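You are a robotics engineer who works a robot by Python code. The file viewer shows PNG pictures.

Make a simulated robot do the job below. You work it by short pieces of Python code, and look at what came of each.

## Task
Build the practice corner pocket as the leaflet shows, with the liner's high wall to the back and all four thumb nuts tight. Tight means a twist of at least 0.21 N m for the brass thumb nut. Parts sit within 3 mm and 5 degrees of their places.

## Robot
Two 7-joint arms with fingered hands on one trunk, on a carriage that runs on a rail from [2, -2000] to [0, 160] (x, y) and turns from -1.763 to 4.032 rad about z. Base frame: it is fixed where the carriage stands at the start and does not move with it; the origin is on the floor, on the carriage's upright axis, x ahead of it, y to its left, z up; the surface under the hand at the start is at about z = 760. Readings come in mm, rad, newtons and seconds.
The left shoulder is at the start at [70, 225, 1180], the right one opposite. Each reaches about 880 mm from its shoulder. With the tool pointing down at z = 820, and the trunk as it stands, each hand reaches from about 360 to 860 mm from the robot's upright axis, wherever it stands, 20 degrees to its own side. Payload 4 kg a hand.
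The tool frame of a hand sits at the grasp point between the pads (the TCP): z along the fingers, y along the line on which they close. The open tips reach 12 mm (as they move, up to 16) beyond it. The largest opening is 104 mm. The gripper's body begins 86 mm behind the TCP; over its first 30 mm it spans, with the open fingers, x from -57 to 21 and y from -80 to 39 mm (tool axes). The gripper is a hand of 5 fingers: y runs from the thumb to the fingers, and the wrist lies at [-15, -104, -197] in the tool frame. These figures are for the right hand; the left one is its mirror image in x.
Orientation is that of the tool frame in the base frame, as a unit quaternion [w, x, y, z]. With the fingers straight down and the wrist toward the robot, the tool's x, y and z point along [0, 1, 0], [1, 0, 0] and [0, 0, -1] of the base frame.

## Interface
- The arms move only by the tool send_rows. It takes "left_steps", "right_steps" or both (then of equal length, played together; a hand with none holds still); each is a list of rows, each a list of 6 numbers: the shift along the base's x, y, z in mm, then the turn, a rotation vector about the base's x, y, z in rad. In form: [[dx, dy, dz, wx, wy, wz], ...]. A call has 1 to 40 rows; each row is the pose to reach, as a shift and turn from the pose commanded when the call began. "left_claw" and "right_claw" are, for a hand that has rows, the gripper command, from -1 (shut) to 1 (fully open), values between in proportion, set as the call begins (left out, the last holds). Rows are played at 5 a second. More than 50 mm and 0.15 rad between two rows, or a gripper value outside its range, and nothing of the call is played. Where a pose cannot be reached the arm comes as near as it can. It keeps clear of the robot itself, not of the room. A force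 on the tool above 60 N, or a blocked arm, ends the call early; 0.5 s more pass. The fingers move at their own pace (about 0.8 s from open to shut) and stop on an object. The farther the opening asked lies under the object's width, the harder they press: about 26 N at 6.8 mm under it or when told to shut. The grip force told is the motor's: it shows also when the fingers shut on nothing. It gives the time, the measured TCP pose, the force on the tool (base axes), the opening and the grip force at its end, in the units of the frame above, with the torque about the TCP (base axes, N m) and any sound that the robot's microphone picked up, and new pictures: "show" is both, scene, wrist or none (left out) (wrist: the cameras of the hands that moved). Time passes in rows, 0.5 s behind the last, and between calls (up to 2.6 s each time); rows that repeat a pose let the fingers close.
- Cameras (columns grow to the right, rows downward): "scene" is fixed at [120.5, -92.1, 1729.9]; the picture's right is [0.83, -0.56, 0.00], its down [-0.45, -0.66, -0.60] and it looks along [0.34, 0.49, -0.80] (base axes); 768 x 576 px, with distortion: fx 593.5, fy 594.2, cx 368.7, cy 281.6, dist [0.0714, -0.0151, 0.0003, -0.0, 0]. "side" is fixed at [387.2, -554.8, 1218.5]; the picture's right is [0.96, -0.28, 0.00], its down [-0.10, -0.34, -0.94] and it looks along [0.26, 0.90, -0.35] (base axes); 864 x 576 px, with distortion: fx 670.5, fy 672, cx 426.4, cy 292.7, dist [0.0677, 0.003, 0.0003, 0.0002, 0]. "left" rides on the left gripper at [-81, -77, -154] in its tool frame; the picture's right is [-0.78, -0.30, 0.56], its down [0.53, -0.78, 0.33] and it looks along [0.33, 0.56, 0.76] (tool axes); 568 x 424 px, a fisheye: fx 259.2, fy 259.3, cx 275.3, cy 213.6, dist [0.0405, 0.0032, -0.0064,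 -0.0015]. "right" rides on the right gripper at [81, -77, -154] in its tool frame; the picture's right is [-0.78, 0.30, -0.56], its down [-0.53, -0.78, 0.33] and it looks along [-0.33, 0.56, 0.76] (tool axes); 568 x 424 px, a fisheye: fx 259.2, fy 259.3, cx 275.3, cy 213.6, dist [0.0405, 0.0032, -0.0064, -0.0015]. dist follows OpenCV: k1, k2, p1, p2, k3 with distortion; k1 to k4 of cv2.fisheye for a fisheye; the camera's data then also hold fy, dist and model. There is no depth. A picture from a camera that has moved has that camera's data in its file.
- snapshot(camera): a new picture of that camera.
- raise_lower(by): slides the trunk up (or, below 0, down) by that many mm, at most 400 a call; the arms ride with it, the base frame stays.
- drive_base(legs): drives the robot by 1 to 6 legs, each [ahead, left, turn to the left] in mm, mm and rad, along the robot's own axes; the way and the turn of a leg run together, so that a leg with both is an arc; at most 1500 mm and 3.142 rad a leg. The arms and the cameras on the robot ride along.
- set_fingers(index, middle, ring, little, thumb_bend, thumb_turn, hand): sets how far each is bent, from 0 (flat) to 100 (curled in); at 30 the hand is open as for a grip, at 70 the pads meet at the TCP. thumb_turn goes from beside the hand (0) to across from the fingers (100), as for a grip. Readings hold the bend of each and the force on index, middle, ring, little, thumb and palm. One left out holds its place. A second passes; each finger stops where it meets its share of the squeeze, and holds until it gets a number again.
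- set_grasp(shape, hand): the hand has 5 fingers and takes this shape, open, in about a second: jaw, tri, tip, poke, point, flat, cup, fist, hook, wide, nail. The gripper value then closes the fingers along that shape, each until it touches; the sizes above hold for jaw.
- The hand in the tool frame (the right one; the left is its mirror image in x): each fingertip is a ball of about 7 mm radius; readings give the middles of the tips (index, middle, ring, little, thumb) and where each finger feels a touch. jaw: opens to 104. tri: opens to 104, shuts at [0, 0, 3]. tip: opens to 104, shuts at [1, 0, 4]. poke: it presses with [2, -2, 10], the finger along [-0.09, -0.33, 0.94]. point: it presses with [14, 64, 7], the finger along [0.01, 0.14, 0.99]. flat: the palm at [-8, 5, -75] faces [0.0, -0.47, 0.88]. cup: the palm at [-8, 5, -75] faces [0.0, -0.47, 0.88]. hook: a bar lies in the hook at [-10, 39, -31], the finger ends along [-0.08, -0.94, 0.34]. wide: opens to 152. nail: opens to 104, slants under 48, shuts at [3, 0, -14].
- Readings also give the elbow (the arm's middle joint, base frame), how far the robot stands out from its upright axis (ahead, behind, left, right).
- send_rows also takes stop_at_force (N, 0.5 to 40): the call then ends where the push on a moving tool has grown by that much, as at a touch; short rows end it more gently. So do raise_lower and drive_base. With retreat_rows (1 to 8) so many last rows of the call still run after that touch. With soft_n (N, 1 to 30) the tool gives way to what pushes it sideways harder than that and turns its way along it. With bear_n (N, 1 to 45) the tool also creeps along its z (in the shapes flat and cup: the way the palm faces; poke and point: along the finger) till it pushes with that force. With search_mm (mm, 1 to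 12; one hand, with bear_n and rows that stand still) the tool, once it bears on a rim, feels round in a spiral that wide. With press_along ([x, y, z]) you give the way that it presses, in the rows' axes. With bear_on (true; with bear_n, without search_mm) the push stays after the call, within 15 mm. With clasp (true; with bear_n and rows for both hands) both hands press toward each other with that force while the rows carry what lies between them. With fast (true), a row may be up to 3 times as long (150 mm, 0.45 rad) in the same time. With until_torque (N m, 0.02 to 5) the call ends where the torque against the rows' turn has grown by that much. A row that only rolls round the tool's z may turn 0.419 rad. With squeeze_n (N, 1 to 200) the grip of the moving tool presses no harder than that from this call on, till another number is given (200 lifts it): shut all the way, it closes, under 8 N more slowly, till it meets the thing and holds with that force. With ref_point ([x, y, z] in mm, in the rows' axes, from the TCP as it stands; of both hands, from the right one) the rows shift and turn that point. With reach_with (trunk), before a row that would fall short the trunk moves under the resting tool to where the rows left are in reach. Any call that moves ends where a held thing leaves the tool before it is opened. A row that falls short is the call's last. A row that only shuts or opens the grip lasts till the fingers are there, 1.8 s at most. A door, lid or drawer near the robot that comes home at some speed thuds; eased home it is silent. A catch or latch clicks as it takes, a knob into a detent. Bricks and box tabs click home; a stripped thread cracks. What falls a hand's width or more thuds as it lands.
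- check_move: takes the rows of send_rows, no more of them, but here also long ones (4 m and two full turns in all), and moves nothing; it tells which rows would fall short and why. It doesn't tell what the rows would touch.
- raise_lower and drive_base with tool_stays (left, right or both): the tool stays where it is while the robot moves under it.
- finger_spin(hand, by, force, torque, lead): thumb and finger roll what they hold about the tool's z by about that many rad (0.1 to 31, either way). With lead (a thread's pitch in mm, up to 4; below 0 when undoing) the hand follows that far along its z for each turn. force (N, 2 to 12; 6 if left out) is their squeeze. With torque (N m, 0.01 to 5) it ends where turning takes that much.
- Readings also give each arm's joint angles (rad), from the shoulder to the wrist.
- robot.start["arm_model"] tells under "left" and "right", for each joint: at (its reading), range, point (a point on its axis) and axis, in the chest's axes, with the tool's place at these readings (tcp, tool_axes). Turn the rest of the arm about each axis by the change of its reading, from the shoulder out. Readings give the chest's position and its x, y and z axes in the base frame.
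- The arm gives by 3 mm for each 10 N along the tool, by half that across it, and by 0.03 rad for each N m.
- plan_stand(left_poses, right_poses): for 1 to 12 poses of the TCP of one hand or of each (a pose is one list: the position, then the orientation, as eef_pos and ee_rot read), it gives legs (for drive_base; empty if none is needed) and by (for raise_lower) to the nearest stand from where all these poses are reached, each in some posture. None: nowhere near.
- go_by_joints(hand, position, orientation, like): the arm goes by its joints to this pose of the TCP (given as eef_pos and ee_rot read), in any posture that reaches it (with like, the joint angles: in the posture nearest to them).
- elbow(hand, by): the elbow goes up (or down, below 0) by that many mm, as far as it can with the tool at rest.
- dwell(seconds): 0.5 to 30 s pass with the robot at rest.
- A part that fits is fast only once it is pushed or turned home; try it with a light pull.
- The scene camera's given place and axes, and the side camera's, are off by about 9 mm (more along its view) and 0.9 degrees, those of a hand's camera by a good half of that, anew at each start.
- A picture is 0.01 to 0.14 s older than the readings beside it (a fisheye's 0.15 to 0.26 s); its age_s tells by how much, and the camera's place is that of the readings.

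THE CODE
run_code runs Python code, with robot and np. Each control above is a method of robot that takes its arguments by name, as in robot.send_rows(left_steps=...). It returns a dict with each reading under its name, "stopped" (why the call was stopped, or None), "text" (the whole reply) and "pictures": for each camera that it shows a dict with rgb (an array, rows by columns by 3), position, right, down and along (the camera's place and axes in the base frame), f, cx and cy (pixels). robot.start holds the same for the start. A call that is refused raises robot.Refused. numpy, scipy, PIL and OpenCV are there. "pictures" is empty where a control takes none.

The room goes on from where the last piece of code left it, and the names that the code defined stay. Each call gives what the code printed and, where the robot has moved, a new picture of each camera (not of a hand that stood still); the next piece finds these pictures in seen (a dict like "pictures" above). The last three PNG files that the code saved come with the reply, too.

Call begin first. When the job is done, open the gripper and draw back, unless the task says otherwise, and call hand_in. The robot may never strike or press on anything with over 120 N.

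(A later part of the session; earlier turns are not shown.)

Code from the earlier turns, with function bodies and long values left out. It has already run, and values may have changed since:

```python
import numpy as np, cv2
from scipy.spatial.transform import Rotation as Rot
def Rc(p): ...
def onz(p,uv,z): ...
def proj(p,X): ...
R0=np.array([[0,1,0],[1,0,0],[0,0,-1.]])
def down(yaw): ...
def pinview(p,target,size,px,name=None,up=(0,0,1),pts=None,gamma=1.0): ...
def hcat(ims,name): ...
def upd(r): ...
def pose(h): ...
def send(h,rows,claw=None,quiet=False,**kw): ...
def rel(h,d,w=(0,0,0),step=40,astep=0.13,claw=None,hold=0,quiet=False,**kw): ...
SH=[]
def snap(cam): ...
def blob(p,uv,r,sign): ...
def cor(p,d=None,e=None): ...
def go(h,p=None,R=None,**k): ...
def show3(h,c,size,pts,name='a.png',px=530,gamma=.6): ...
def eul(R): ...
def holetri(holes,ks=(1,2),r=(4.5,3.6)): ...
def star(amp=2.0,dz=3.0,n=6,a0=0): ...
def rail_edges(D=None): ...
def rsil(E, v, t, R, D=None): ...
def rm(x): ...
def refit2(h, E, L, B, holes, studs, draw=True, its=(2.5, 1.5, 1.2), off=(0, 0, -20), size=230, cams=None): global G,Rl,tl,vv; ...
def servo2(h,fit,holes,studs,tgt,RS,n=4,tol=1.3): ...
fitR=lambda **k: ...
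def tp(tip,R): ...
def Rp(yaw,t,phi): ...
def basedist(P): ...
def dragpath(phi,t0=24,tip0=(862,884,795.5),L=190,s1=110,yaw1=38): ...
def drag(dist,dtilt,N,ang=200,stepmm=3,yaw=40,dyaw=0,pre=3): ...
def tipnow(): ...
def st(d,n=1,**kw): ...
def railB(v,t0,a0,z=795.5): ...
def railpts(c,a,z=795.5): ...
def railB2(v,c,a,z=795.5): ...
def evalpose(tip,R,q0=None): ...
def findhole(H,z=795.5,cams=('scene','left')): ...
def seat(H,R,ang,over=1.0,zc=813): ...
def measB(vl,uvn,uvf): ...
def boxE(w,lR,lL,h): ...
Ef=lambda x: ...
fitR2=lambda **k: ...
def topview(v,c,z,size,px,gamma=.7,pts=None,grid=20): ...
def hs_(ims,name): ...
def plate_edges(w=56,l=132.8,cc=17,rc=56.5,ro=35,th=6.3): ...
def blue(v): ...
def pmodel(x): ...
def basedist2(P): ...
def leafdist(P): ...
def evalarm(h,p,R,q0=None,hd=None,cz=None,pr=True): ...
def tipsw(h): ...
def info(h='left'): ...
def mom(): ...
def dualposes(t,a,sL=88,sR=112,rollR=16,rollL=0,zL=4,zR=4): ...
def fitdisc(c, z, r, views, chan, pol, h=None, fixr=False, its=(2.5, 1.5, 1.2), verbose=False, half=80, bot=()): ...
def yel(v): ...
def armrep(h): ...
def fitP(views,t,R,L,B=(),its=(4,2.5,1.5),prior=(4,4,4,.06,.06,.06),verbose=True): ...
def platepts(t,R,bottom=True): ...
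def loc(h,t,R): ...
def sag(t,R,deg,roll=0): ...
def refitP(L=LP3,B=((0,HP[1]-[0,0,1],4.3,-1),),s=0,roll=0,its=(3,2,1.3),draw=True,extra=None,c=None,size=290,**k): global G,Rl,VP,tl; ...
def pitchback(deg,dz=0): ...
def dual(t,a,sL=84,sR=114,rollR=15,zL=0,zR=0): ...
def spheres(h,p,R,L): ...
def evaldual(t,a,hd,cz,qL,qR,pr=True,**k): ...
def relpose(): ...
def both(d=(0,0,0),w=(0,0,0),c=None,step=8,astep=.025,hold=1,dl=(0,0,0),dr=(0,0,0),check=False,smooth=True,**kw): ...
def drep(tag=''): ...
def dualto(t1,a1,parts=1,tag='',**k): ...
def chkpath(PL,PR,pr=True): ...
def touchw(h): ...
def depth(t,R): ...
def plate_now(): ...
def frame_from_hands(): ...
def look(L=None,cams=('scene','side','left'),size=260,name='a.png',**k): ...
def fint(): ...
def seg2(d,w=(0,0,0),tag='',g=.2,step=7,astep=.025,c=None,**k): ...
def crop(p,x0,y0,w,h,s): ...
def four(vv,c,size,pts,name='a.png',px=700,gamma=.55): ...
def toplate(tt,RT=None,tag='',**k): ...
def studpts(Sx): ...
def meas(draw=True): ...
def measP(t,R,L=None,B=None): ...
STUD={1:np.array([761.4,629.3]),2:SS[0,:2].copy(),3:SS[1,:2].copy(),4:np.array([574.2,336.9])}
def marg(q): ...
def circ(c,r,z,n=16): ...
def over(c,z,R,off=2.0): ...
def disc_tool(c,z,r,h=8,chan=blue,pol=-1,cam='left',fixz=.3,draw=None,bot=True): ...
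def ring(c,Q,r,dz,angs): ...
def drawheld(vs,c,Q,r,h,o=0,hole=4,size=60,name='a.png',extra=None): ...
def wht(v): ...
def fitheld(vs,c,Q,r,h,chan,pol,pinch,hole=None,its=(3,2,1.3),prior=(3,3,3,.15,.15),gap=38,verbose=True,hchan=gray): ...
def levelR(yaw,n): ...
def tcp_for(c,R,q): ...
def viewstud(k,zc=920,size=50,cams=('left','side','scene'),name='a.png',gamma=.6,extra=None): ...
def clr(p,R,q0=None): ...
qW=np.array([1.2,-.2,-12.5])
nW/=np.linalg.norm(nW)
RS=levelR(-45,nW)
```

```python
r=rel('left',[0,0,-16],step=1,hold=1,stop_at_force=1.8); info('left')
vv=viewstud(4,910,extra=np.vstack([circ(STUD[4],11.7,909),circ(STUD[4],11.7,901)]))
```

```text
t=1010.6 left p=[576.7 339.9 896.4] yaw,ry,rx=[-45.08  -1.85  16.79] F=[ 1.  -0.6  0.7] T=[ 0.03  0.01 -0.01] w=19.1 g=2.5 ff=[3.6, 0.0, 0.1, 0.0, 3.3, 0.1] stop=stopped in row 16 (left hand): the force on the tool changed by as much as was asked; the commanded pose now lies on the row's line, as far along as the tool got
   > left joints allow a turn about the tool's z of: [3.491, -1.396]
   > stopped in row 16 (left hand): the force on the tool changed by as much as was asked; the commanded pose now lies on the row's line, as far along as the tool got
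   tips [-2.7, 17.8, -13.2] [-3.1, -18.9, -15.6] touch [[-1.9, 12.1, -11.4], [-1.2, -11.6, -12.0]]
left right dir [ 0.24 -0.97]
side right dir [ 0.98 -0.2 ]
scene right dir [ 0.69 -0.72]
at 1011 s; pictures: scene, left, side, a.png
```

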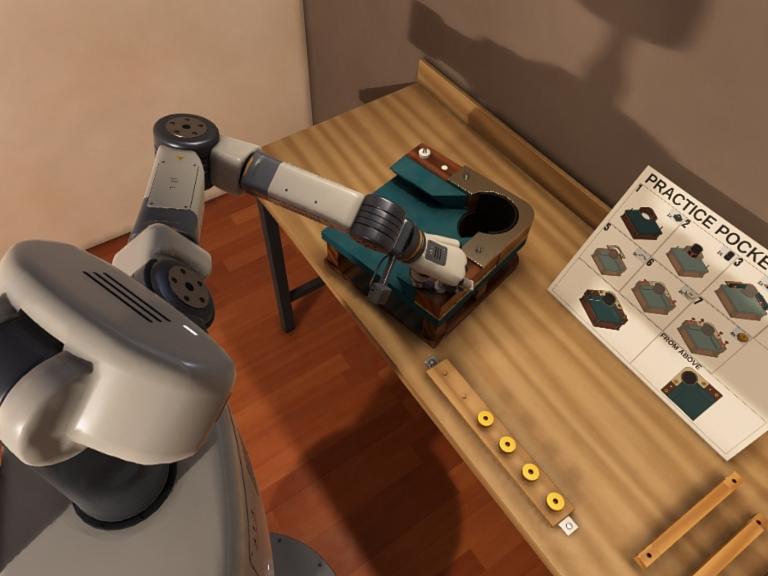

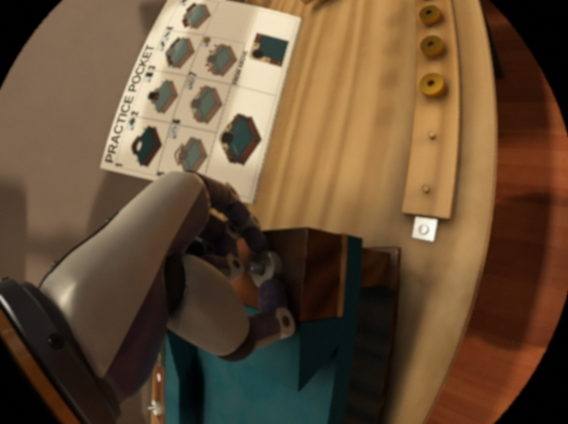

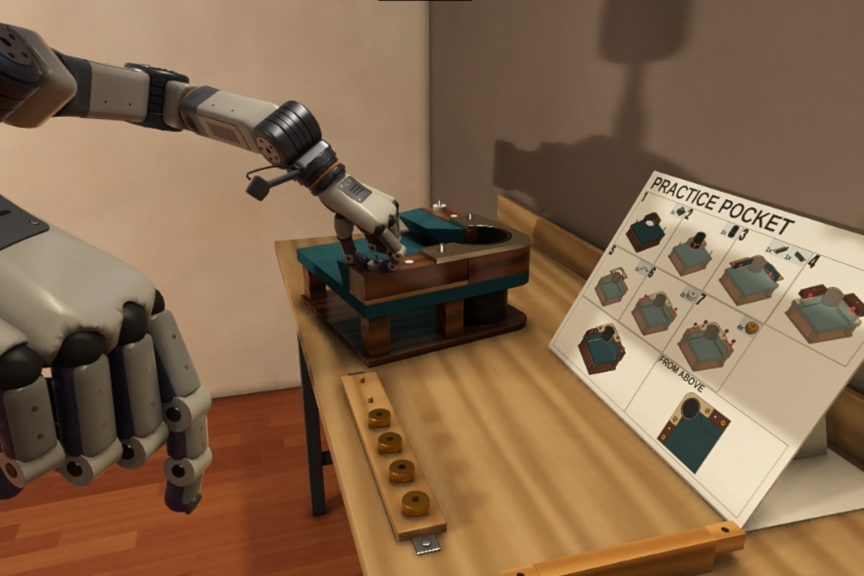

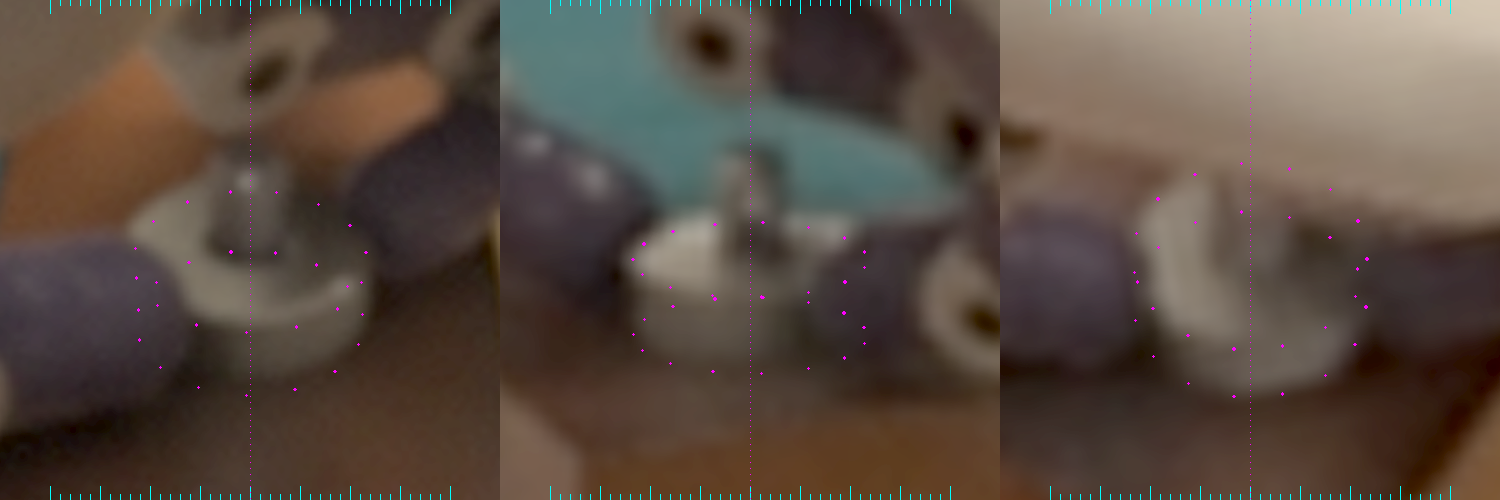

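```python
r=send('left',[[0]*6]*3,claw=-.25,squeeze_n=200)
r=rel('left',[0,0,40],step=8,hold=2)
vv=viewstud(4,910,extra=np.vstack([circ(STUD[4],11.7,909),circ(STUD[4],11.7,901)]))
go('left',[550,200,950],down(-20),step=25,quiet=True)
go('left',[560,130,840],down(-20),step=25,hold=2); armrep('left')
vv=[cor(snap(k)) for k in('left','side','scene')]
hcat([pinview(vv[0],[530,80,780],60,530,gamma=.7),pinview(vv[0],[530,-30,780],60,530,gamma=.7),pinview(vv[1],[530,-30,780],60,530,gamma=.7)],'b.png')
```

```text
t=1012.1 left p=[576.8 340.  896.3] yaw,ry,rx=[-45.08  -1.85  16.79] F=[ 0.4  1.2 -0.5] T=[0.02 0.02 0.01] w=40.4 g=0.2 ff=[0.1, 0.0, 0.1, 0.0, 0.2, 0.0] stop=None
   > left joints allow a turn about the tool's z of: [3.491, -1.396]
t=1013.6 left p=[576.8 339.4 936.4] yaw,ry,rx=[-45.71  -1.91  16.87] F=[ 0.2  0.2 -0.9] T=[-0.03 -0.01  0.  ] w=40.5 g=0.1 ff=[0.0, 0.0, 0.0, 0.0, 0.1, 0.0] stop=None
   > left joints allow a turn about the tool's z of: [3.491, -1.396]
left right dir [ 0.23 -0.97]
side right dir [ 0.98 -0.2 ]
scene right dir [ 0.69 -0.72]
t=1017.0 left p=[559.7 130.7 838.8] yaw,ry,rx=[-19.95   0.1   -0.35] F=[-0.7  0.8 -0.1] T=[ 0.04 -0.01  0.02] w=40.5 g=0.1 ff=[0.0, 0.0, 0.0, 0.0, 0.1, 0.0] stop=None
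   > left joints allow a turn about the tool's z of: [3.84, -0.873]
   q [0.761, 0.675, -0.998, 1.969, 0.469, -1.422, 0.988] elbow [381.1, 484.7, 981.7] arm-base 153 chest [  -0.1  158.2 1172.5]
at 1017 s; pictures: scene, left, side, a.png, b.png
```

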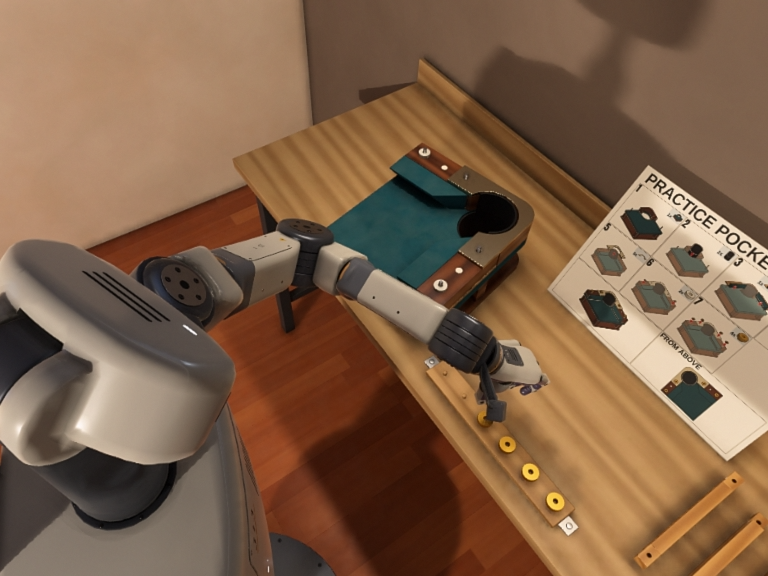

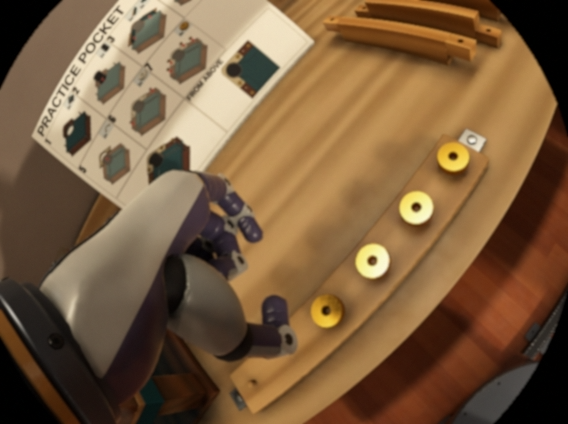

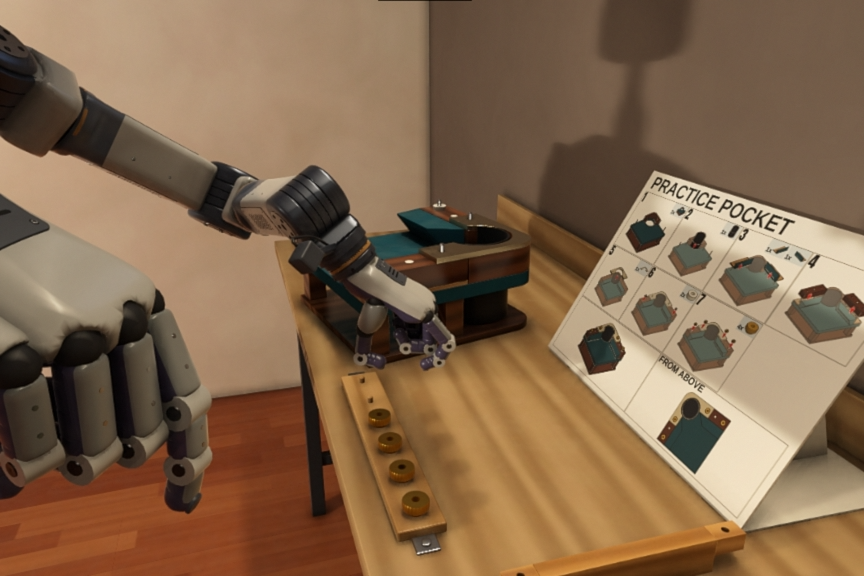

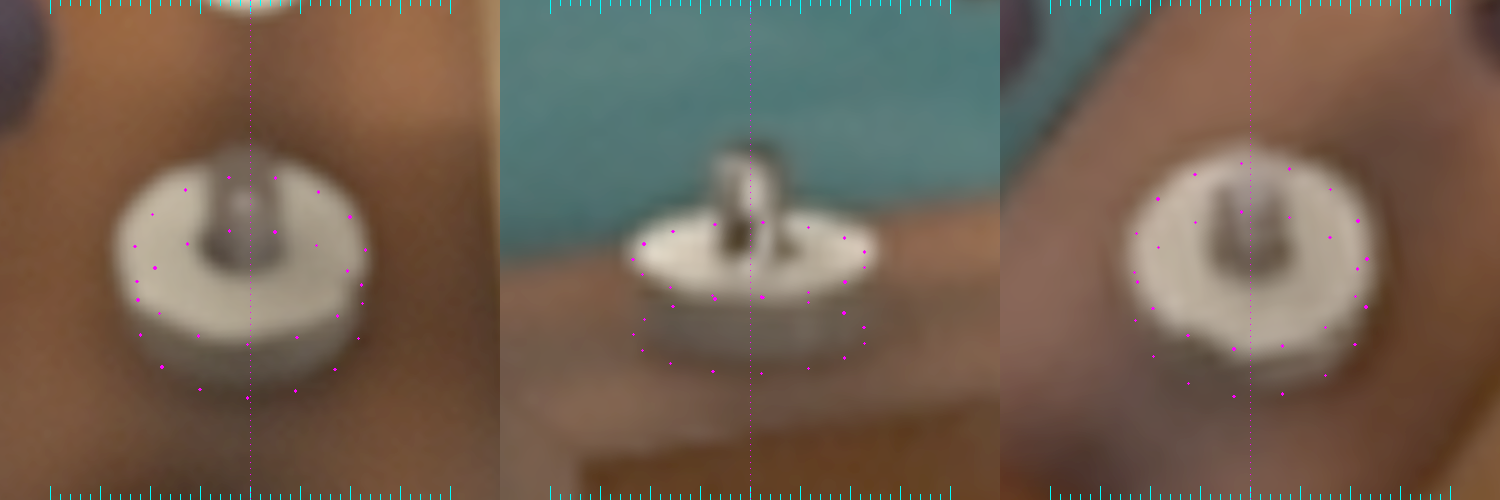

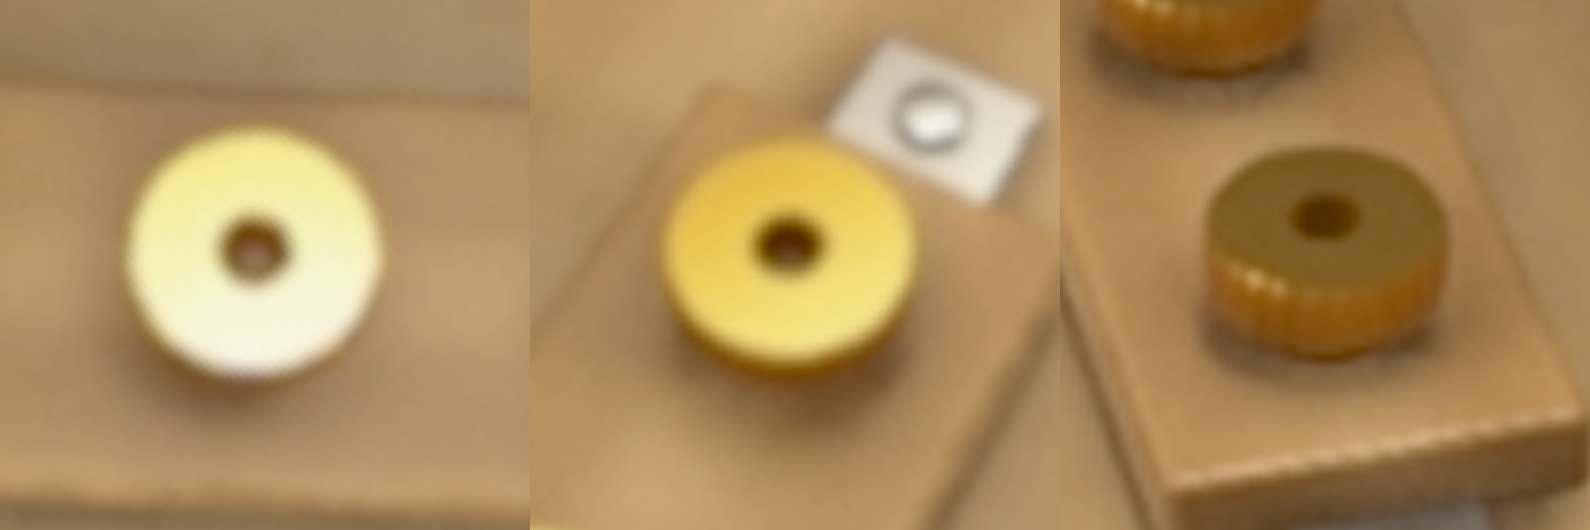

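```python
def sat(v):
    a=v['rgb'].astype(np.float32)+2; return (200*a[...,2]/a[...,1]).astype(np.float32)
NUT={}
for i,y in enumerate((135,80,25,-30)):
    x=fitdisc([530,y],786.7,14,[vv[0],vv[1]] if i==0 else vv,sat,1,10,bot=(1,),verbose=True); NUT[i+1]=x
r=upd(robot.set_grasp(shape='tip',hand='left'))
r=send('left',[[0]*6]*3,claw=-.15,squeeze_n=200); info('left')
Rn=down(-20); c=np.array([530,135.])
go('left',[c[0],c[1],806],Rn,step=15,hold=2); armrep('left')
x,q,v=disc_tool(c,786.7,14,h=10,chan=sat,pol=1)
vv=show3('left',np.r_[c,790],90,np.vstack([circ(x[:2],x[3],x[2]),tipsw('left')[[0,4]]]))
```

```text
fit [531.34 137.94 783.64  13.64   9.62] n 52 med 0.18 [(17, -0.07), (18, 0.12), (12, 0.03)]
fit [531.28  80.99 783.93  15.23   7.26] n 66 med 0.27 [(18, 0.0), (14, 0.14), (11, 0.03), (18, -0.23)]
fit [530.75  25.53 783.88  15.58   6.41] n 66 med 0.21 [(18, 0.09), (14, 0.19), (11, 0.04), (18, -0.46)]
fit [530.36 -29.41 784.11  15.19   6.25] n 62 med 0.26 [(17, 0.12), (15, 0.17), (9, 0.02), (16, -0.5)]
t=1019.5 left p=[559.9 130.7 838.9] yaw,ry,rx=[-19.95   0.1   -0.35] F=[0.2 0.1 0. ] T=[0.   0.   0.01] w=44.0 g=0.1 ff=[0.1, 0.0, 0.1, 0.0, 0.0, 0.0] stop=None
   > left joints allow a turn about the tool's z of: [3.84, -0.873]
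   tips [-0.3, 28.9, 4.2] [-0.1, -29.4, 3.3] touch []
t=1020.6 left p=[531.4 133.9 806.7] yaw,ry,rx=[-19.79  -0.13   0.19] F=[-0.8  1.2  0.3] T=[-0.02  0.02  0.03] w=44.0 g=0.1 ff=[0.1, 0.0, 0.1, 0.0, 0.0, 0.1] stop=None
   > left joints allow a turn about the tool's z of: [4.014, -0.873]
   q [0.672, 0.688, -1.038, 2.018, 0.368, -1.403, 1.045] elbow [366.6, 492.3, 964.4] arm-base 159 chest [   0.1  157.9 1172.5]
fit [530.75 134.98 786.68  12.78] n 38 med 0.37 [(16, -0.06), (18, -0.09)]
  disc in tool [ 0.7 -1.  20. ] r 12.8
at 1021 s; pictures: scene, left, side, a.png
```

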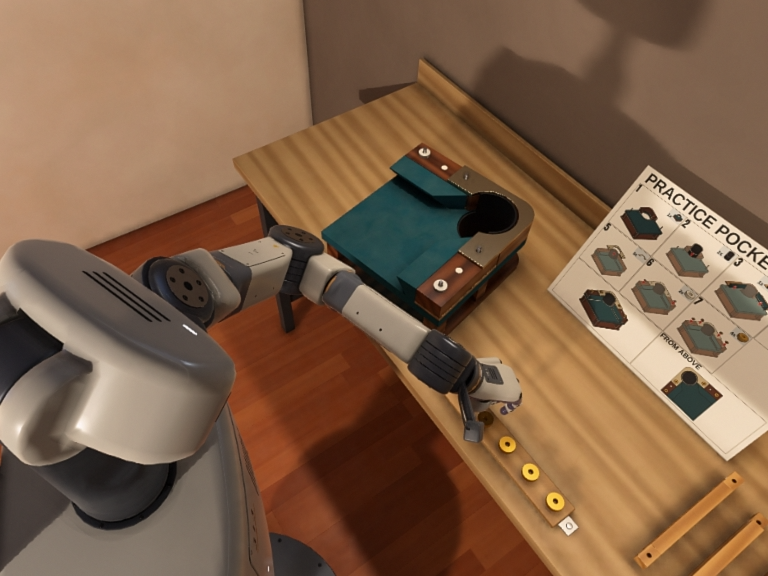

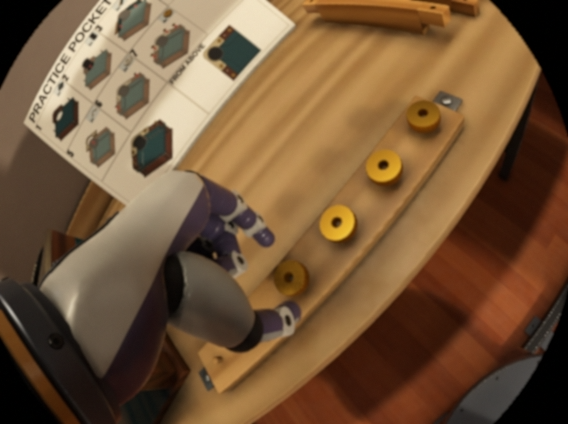

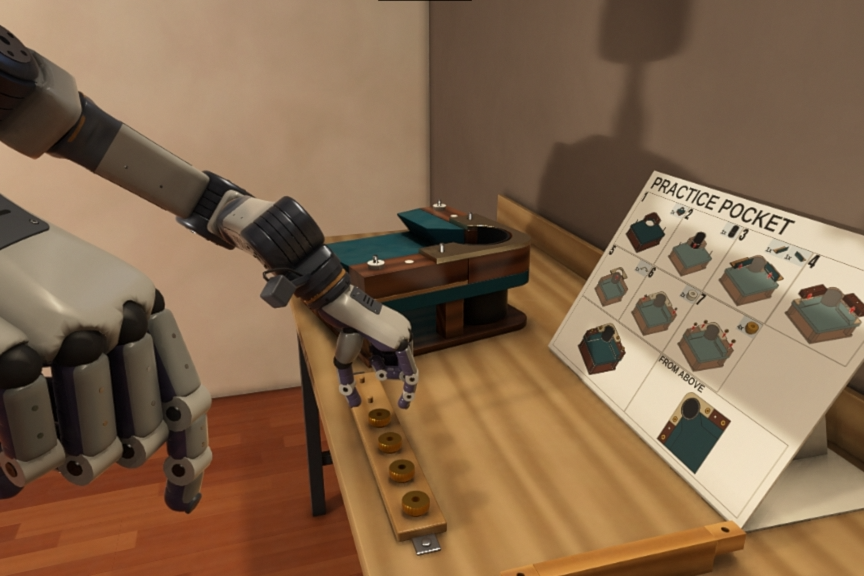

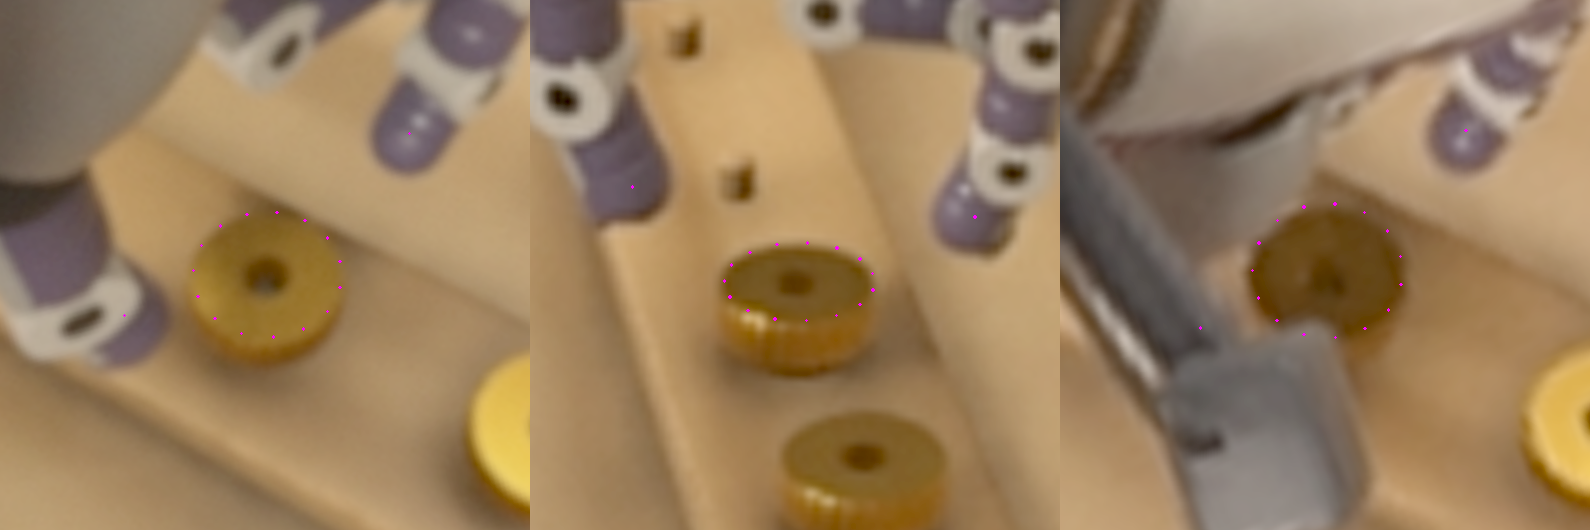

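```python
def borexy(v,c,z,rad=3.5):
    P_=np.r_[c[:2],z]; uv=proj(v,P_)[0]; b=blob(v,uv,rad*v['f']/np.linalg.norm(P_-v['position'])+1.5,-1); return b
def bore_tool(c,z):
    v=cor(snap('left')); b=borexy(v,c,z-.6); P_=np.array(onz(v,b,z-.6)).ravel(); P_[2]=z; p,R=pose('left'); q=R.T@(P_-p); print('  bore',P_.round(1),'in tool',q.round(1)); return P_,q,v
P_,q,v=bore_tool(c,786.7)
r=rel('left',[-.6,.7,-20.3],step=4,hold=2,stop_at_force=3); info('left')
P_,q,v=bore_tool(c,786.7)
vv=show3('left',np.r_[c,783],70,np.vstack([circ(P_,13.3,786.7),tipsw('left')[[0,4]]]))
```

```text
bore [530.2 134.7 786.7] in tool [ 0.3 -1.4 20. ]
t=1022.4 left p=[529.2 135.9 786.7] yaw,ry,rx=[-19.95  -0.13   0.19] F=[ 0.4  0.6 -0.1] T=[-0.02  0.   -0.01] w=44.0 g=0.2 ff=[0.1, 0.0, 0.1, 0.0, 0.0, 0.1] stop=None
   > left joints allow a turn about the tool's z of: [3.84, -0.873]
   tips [-0.3, 28.9, 4.2] [-0.1, -29.4, 3.3] touch []
  bore [528.4 133.  786.7] in tool [-3.   0.2 -0. ]
at 1022 s; pictures: scene, left, side, a.png
```

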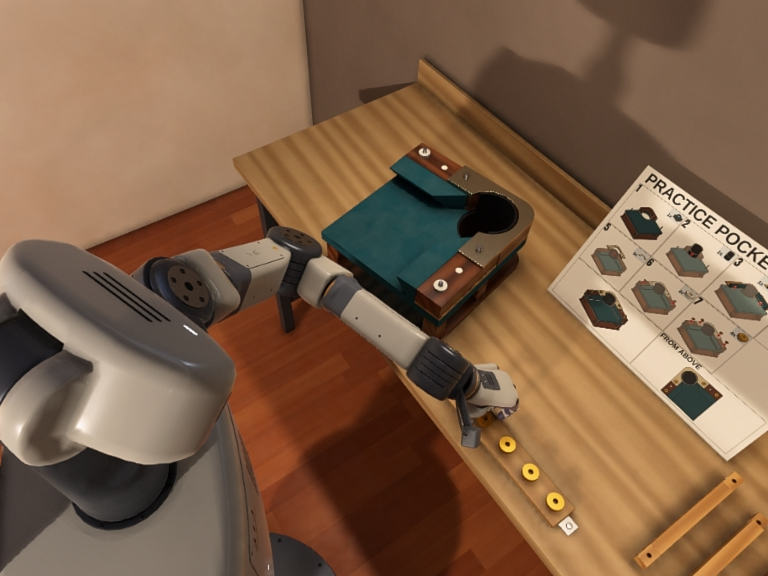

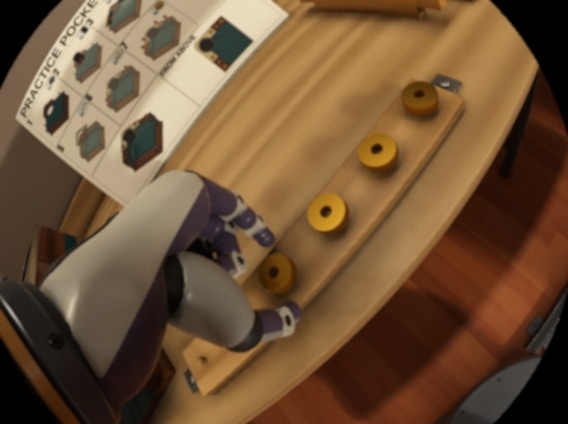

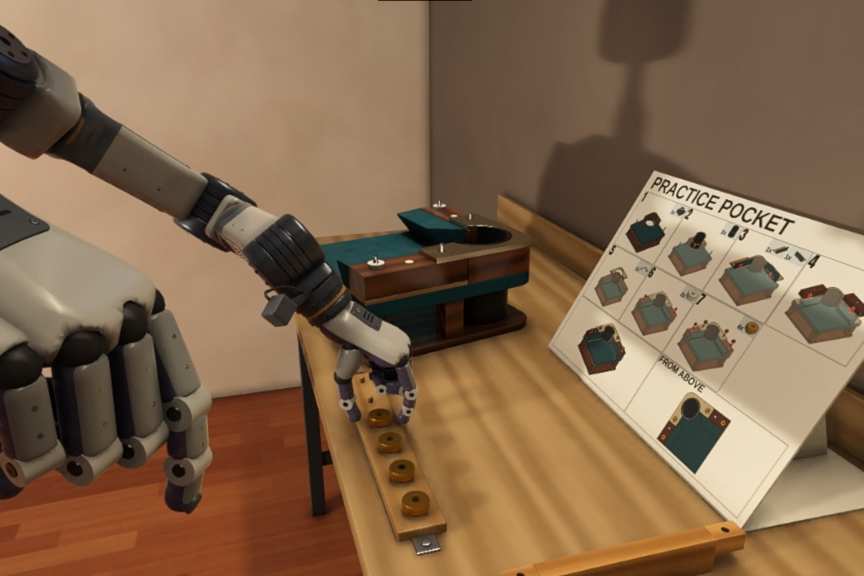

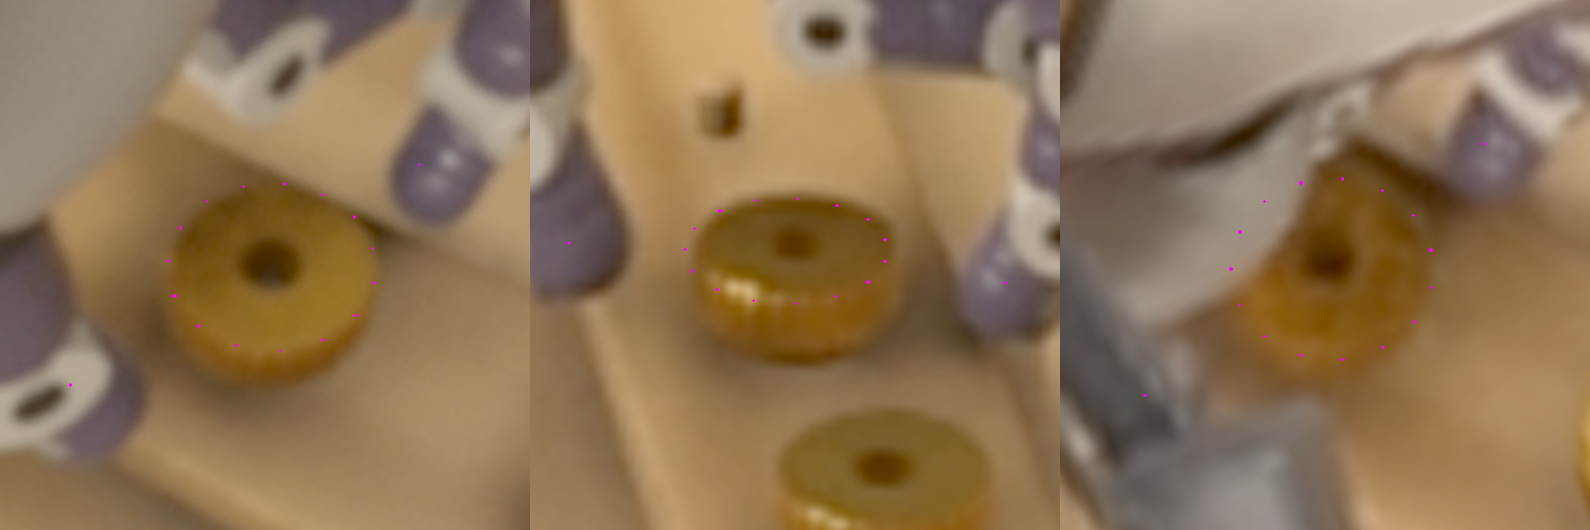

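```python
Ls=[p for p in SH if p['cam']=='left' and 'tcp' in p]
Pm=np.array([p['Rt'].T@(np.array(p['position'])-p['tcp']) for p in Ls]); Rm=Rot.from_matrix([p['Rt'].T@Rc(p) for p in Ls]).mean().as_matrix()
print(np.median(Pm,0),Pm.std(0),len(Ls)); print(Rm.T.round(3)); Pm=np.median(Pm,0)
def snapL():
    raw=snap('left'); R=Rc(raw)@Rm.T; p=np.array(raw['position'])-R@Pm; v=cor(raw); v['p']=p; v['R']=R; return v
def bore_tool(c,z,v=None):
    v=snapL() if v is None else v; b=borexy(v,c,z-.6); P_=np.array(onz(v,b,z-.6)).ravel(); P_[2]=z; q=v['R'].T@(P_-v['p']); print('  bore',P_.round(1),'in tool',q.round(1),'tcp',v['p'].round(1)); return P_,q,v
P_,q,v=bore_tool(c,786.7)
r=upd(robot.dwell(seconds=.5)); print(pose('left')[0])
P_,q,v=bore_tool(c,786.7)
```

```text
[ -81.65  -76.61 -154.46] [1.15 1.08 0.93] 177
[[-0.78 -0.3   0.56]
 [ 0.54 -0.78  0.33]
 [ 0.33  0.56  0.76]]
  bore [528.4 133.  786.7] in tool [-1.3 -0.8 -1.7] tcp [529.6 134.  785. ]
[529.2 135.9 786.8]
  bore [529.  132.7 786.7] in tool [-1.5 -0.2 -1.5] tcp [529.6 134.1 785.2]
at 1023 s; pictures: scene, side
```

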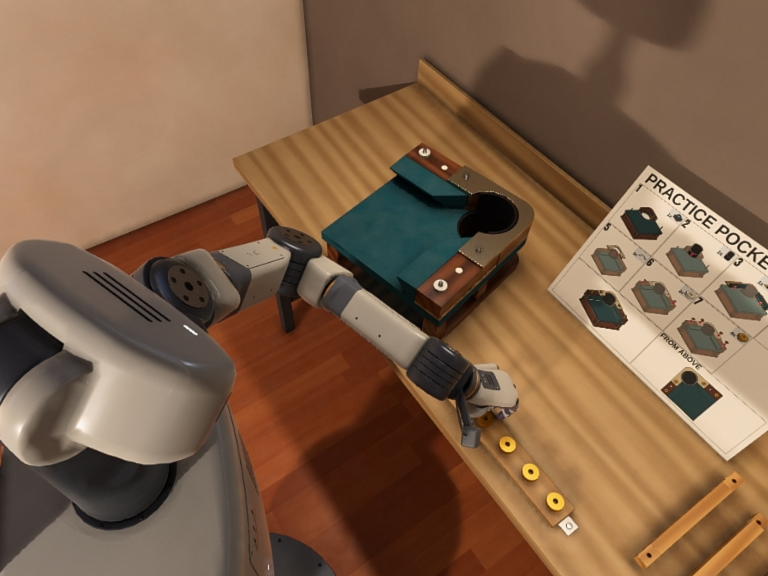

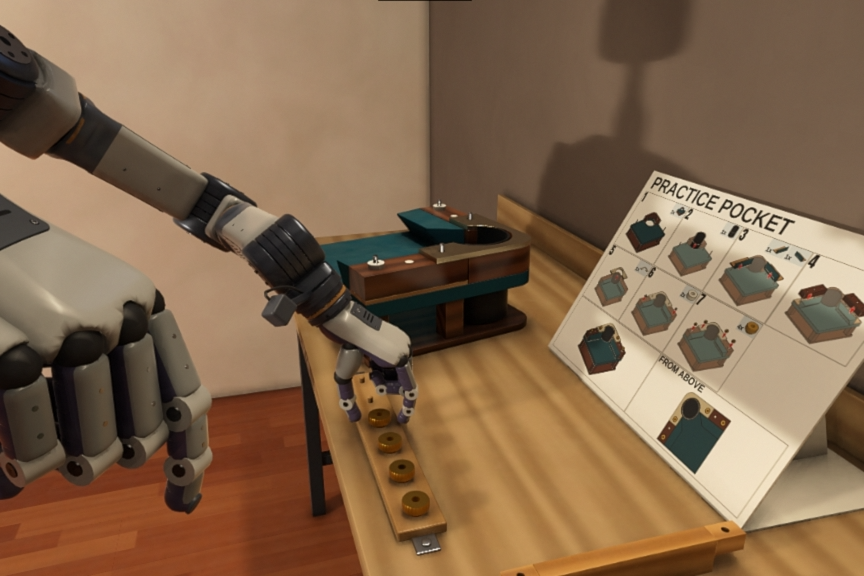

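```python
r=send('left',[[0,-.4,0,0,0,0]]*6,claw=-1,squeeze_n=8); info('left')
r=rel('left',[0,0,12],step=3,hold=0); 
r=rel('left',[0,0,25],step=8,hold=2); info('left')
v=snapL(); cw=v['p']+v['R']@[-.5,0,-.8]
vv=[v]+[cor(snap(k)) for k in('side','scene')]
drawheld(vv,cw,np.eye(3),13.3,10.5,size=70)
```

```text
t=1025.5 left p=[529.7 135.7 786.8] yaw,ry,rx=[-19.95  -0.13   0.19] F=[ 1.7 -0.6  1. ] T=[-0.02 -0.04  0.04] w=19.3 g=7.8 ff=[8.8, 0.0, 0.0, 0.0, 7.1, 0.0] stop=None
   > left joints allow a turn about the tool's z of: [3.84, -0.873]
   tips [0.1, 16.1, 4.0] [0.6, -19.9, 2.5] touch [[-0.1, 11.1, 4.4], [0.3, -14.1, 3.3]]
t=1026.7 left p=[530.5 135.1 798.5] yaw,ry,rx=[-19.95  -0.13   0.19] F=[ 0.2  0.  -1. ] T=[ 0.01 -0.02  0.03] w=18.7 g=8.2 ff=[8.2, 0.0, 0.0, 0.1, 8.2, 0.1] stop=None
   > left joints allow a turn about the tool's z of: [4.014, -0.873]
t=1028.0 left p=[530.1 134.9 824.3] yaw,ry,rx=[-19.79  -0.13   0.19] F=[-0.4 -0.2 -0.1] T=[0.01 0.01 0.04] w=18.7 g=8.2 ff=[8.1, 0.0, 0.1, 0.1, 8.2, 0.1] stop=None
   > left joints allow a turn about the tool's z of: [4.014, -1.745]
   tips [0.6, 16.5, 5.3] [0.6, -19.9, 2.5] touch [[0.2, 10.4, 3.4], [-0.1, -15.1, 3.2]]
at 1028 s; pictures: scene, left, side, a.png
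```

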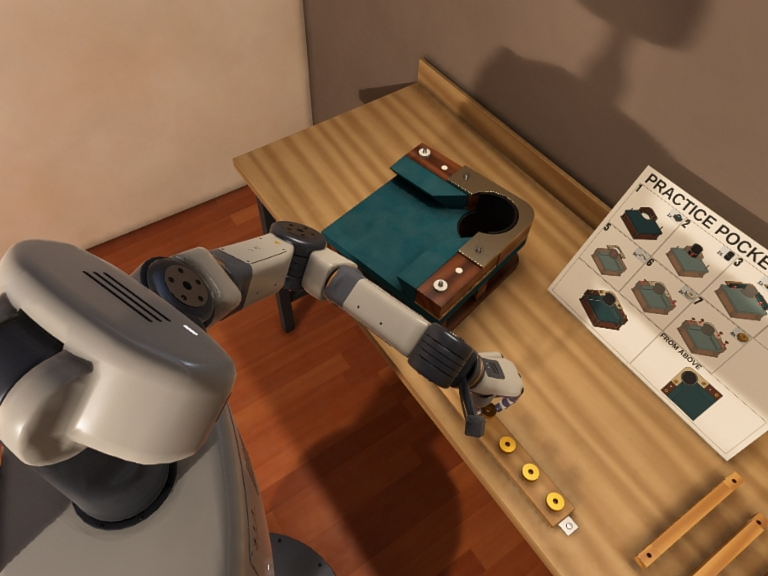

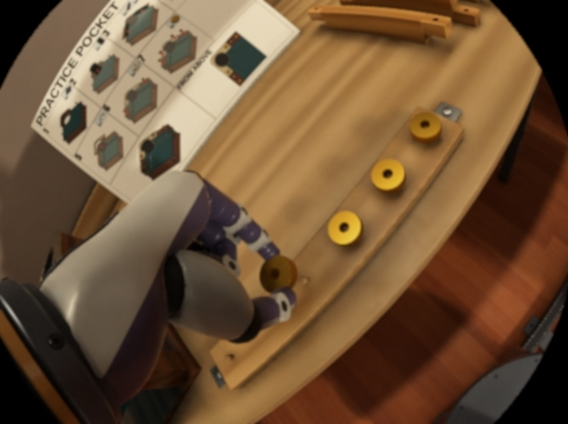

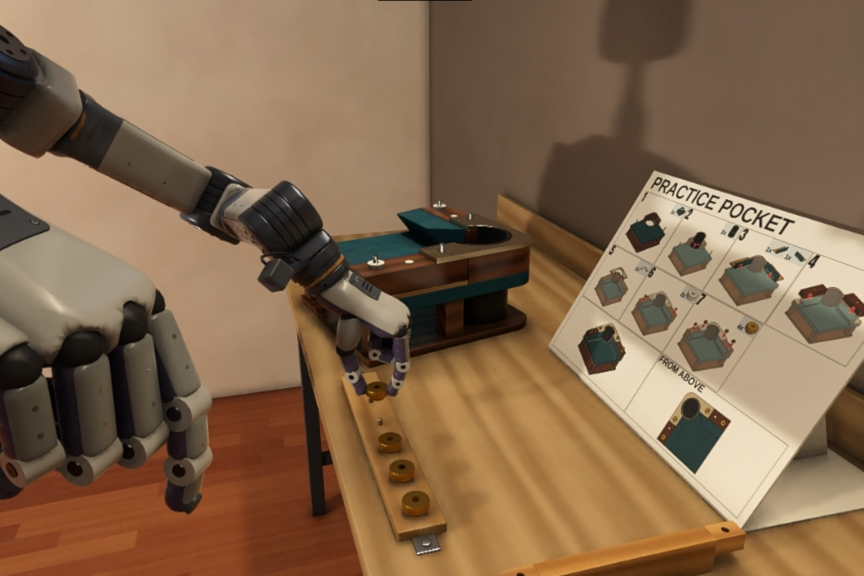

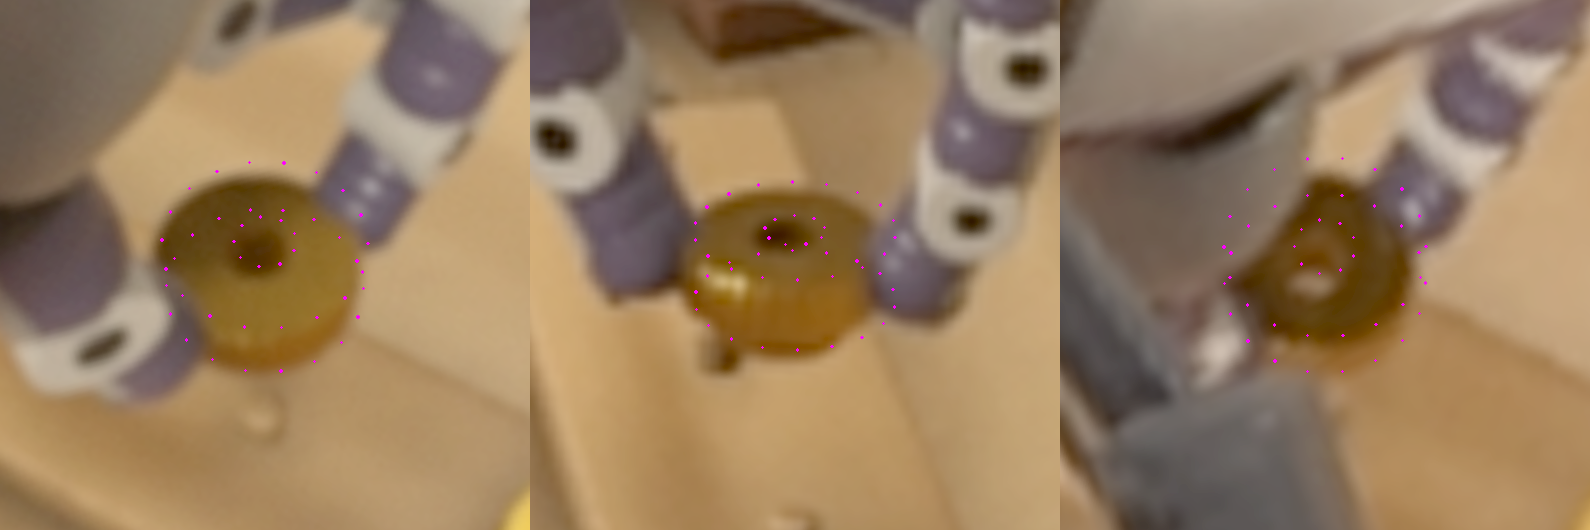

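```python
qN=np.array([-.4,-2.1,-.5]); RS=down(-28)
go('left',[540,170,975],Rn,step=30,quiet=True)
go('left',tcp_for(np.r_[STUD[2],975],RS,qN),RS,step=30,quiet=True)
go('left',tcp_for(np.r_[STUD[2],942],RS,qN),RS,step=10,hold=2); armrep('left'); info('left')
vv=viewstud(2,924,size=50)
```

```text
t=1034.5 left p=[786.5 521.7 940.9] yaw,ry,rx=[-28.25  -0.06   0.1 ] F=[ 1.2 -0.4 -0.5] T=[0.03 0.01 0.  ] w=18.4 g=7.8 ff=[8.2, 0.0, 0.1, 0.1, 8.2, 0.1] stop=None
   > left joints allow a turn about the tool's z of: [0.349, -2.094]
   q [1.023, 0.988, -0.56, 0.892, 1.307, -1.206, -0.524] elbow [384.9, 563.6, 1084.0] arm-base 229 chest [   0.2  158.  1172.5]
   tips [-0.1, 16.0, 3.3] [-0.9, -20.5, 2.8] touch [[0.0, 11.7, 4.0], [-0.8, -14.4, 3.4]]
left right dir [ 0.4  -0.92]
side right dir [ 0.94 -0.34]
scene right dir [ 0.68 -0.73]
at 1035 s; pictures: scene, left, side, a.png
```

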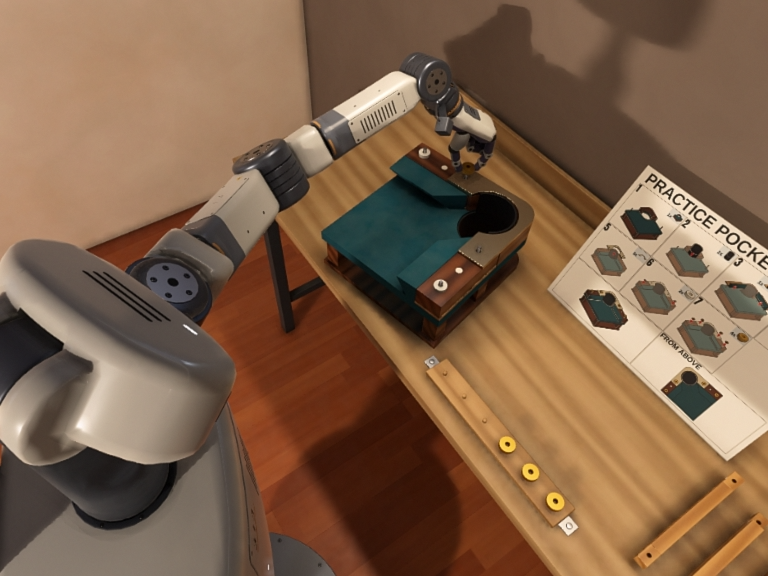

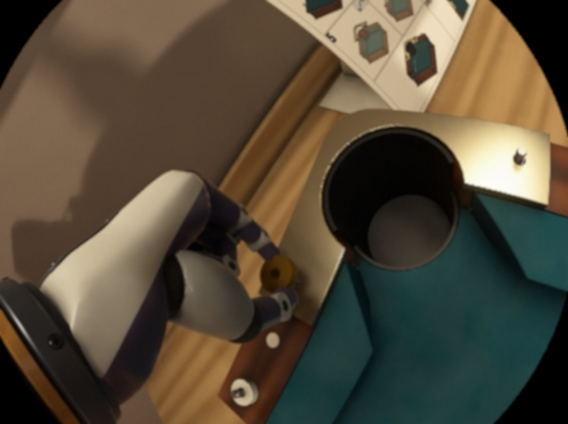

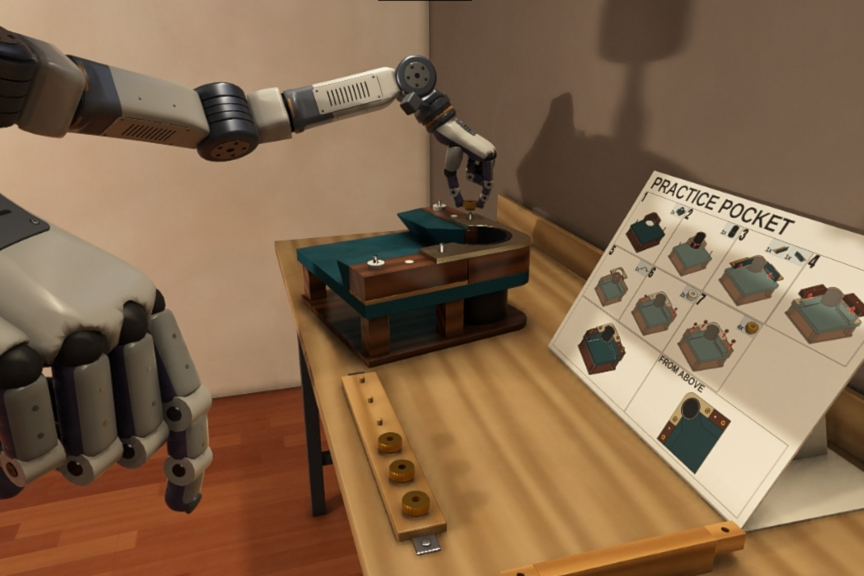

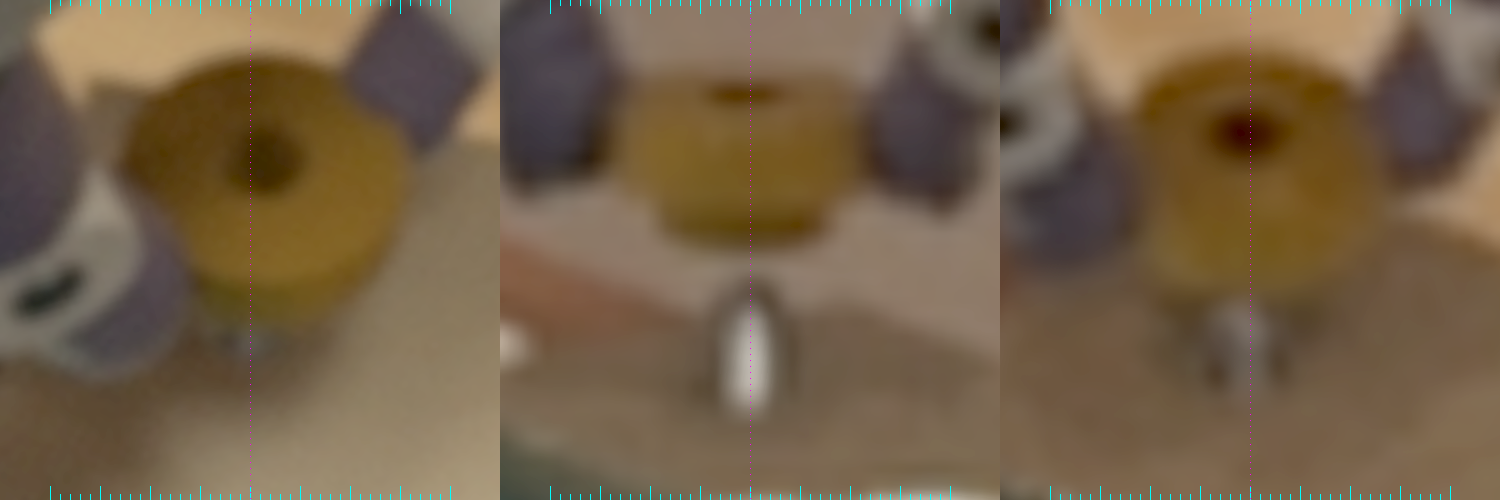

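```python
r=rel('left',[1.2,1.7,-3],step=2,hold=2)
vv=viewstud(2,922,size=50)
```

```text
t=1035.4 left p=[786.4 522.6 939.2] yaw,ry,rx=[-28.25  -0.06   0.1 ] F=[-0.6 -0.8 -0.8] T=[0.01 0.02 0.  ] w=18.4 g=8.2 ff=[8.2, 0.0, 0.0, 0.0, 8.1, 0.1] stop=None
   > left joints allow a turn about the tool's z of: [0.349, -2.094]
left right dir [ 0.39 -0.92]
side right dir [ 0.94 -0.34]
scene right dir [ 0.68 -0.73]
at 1035 s; pictures: scene, side, a.png
```

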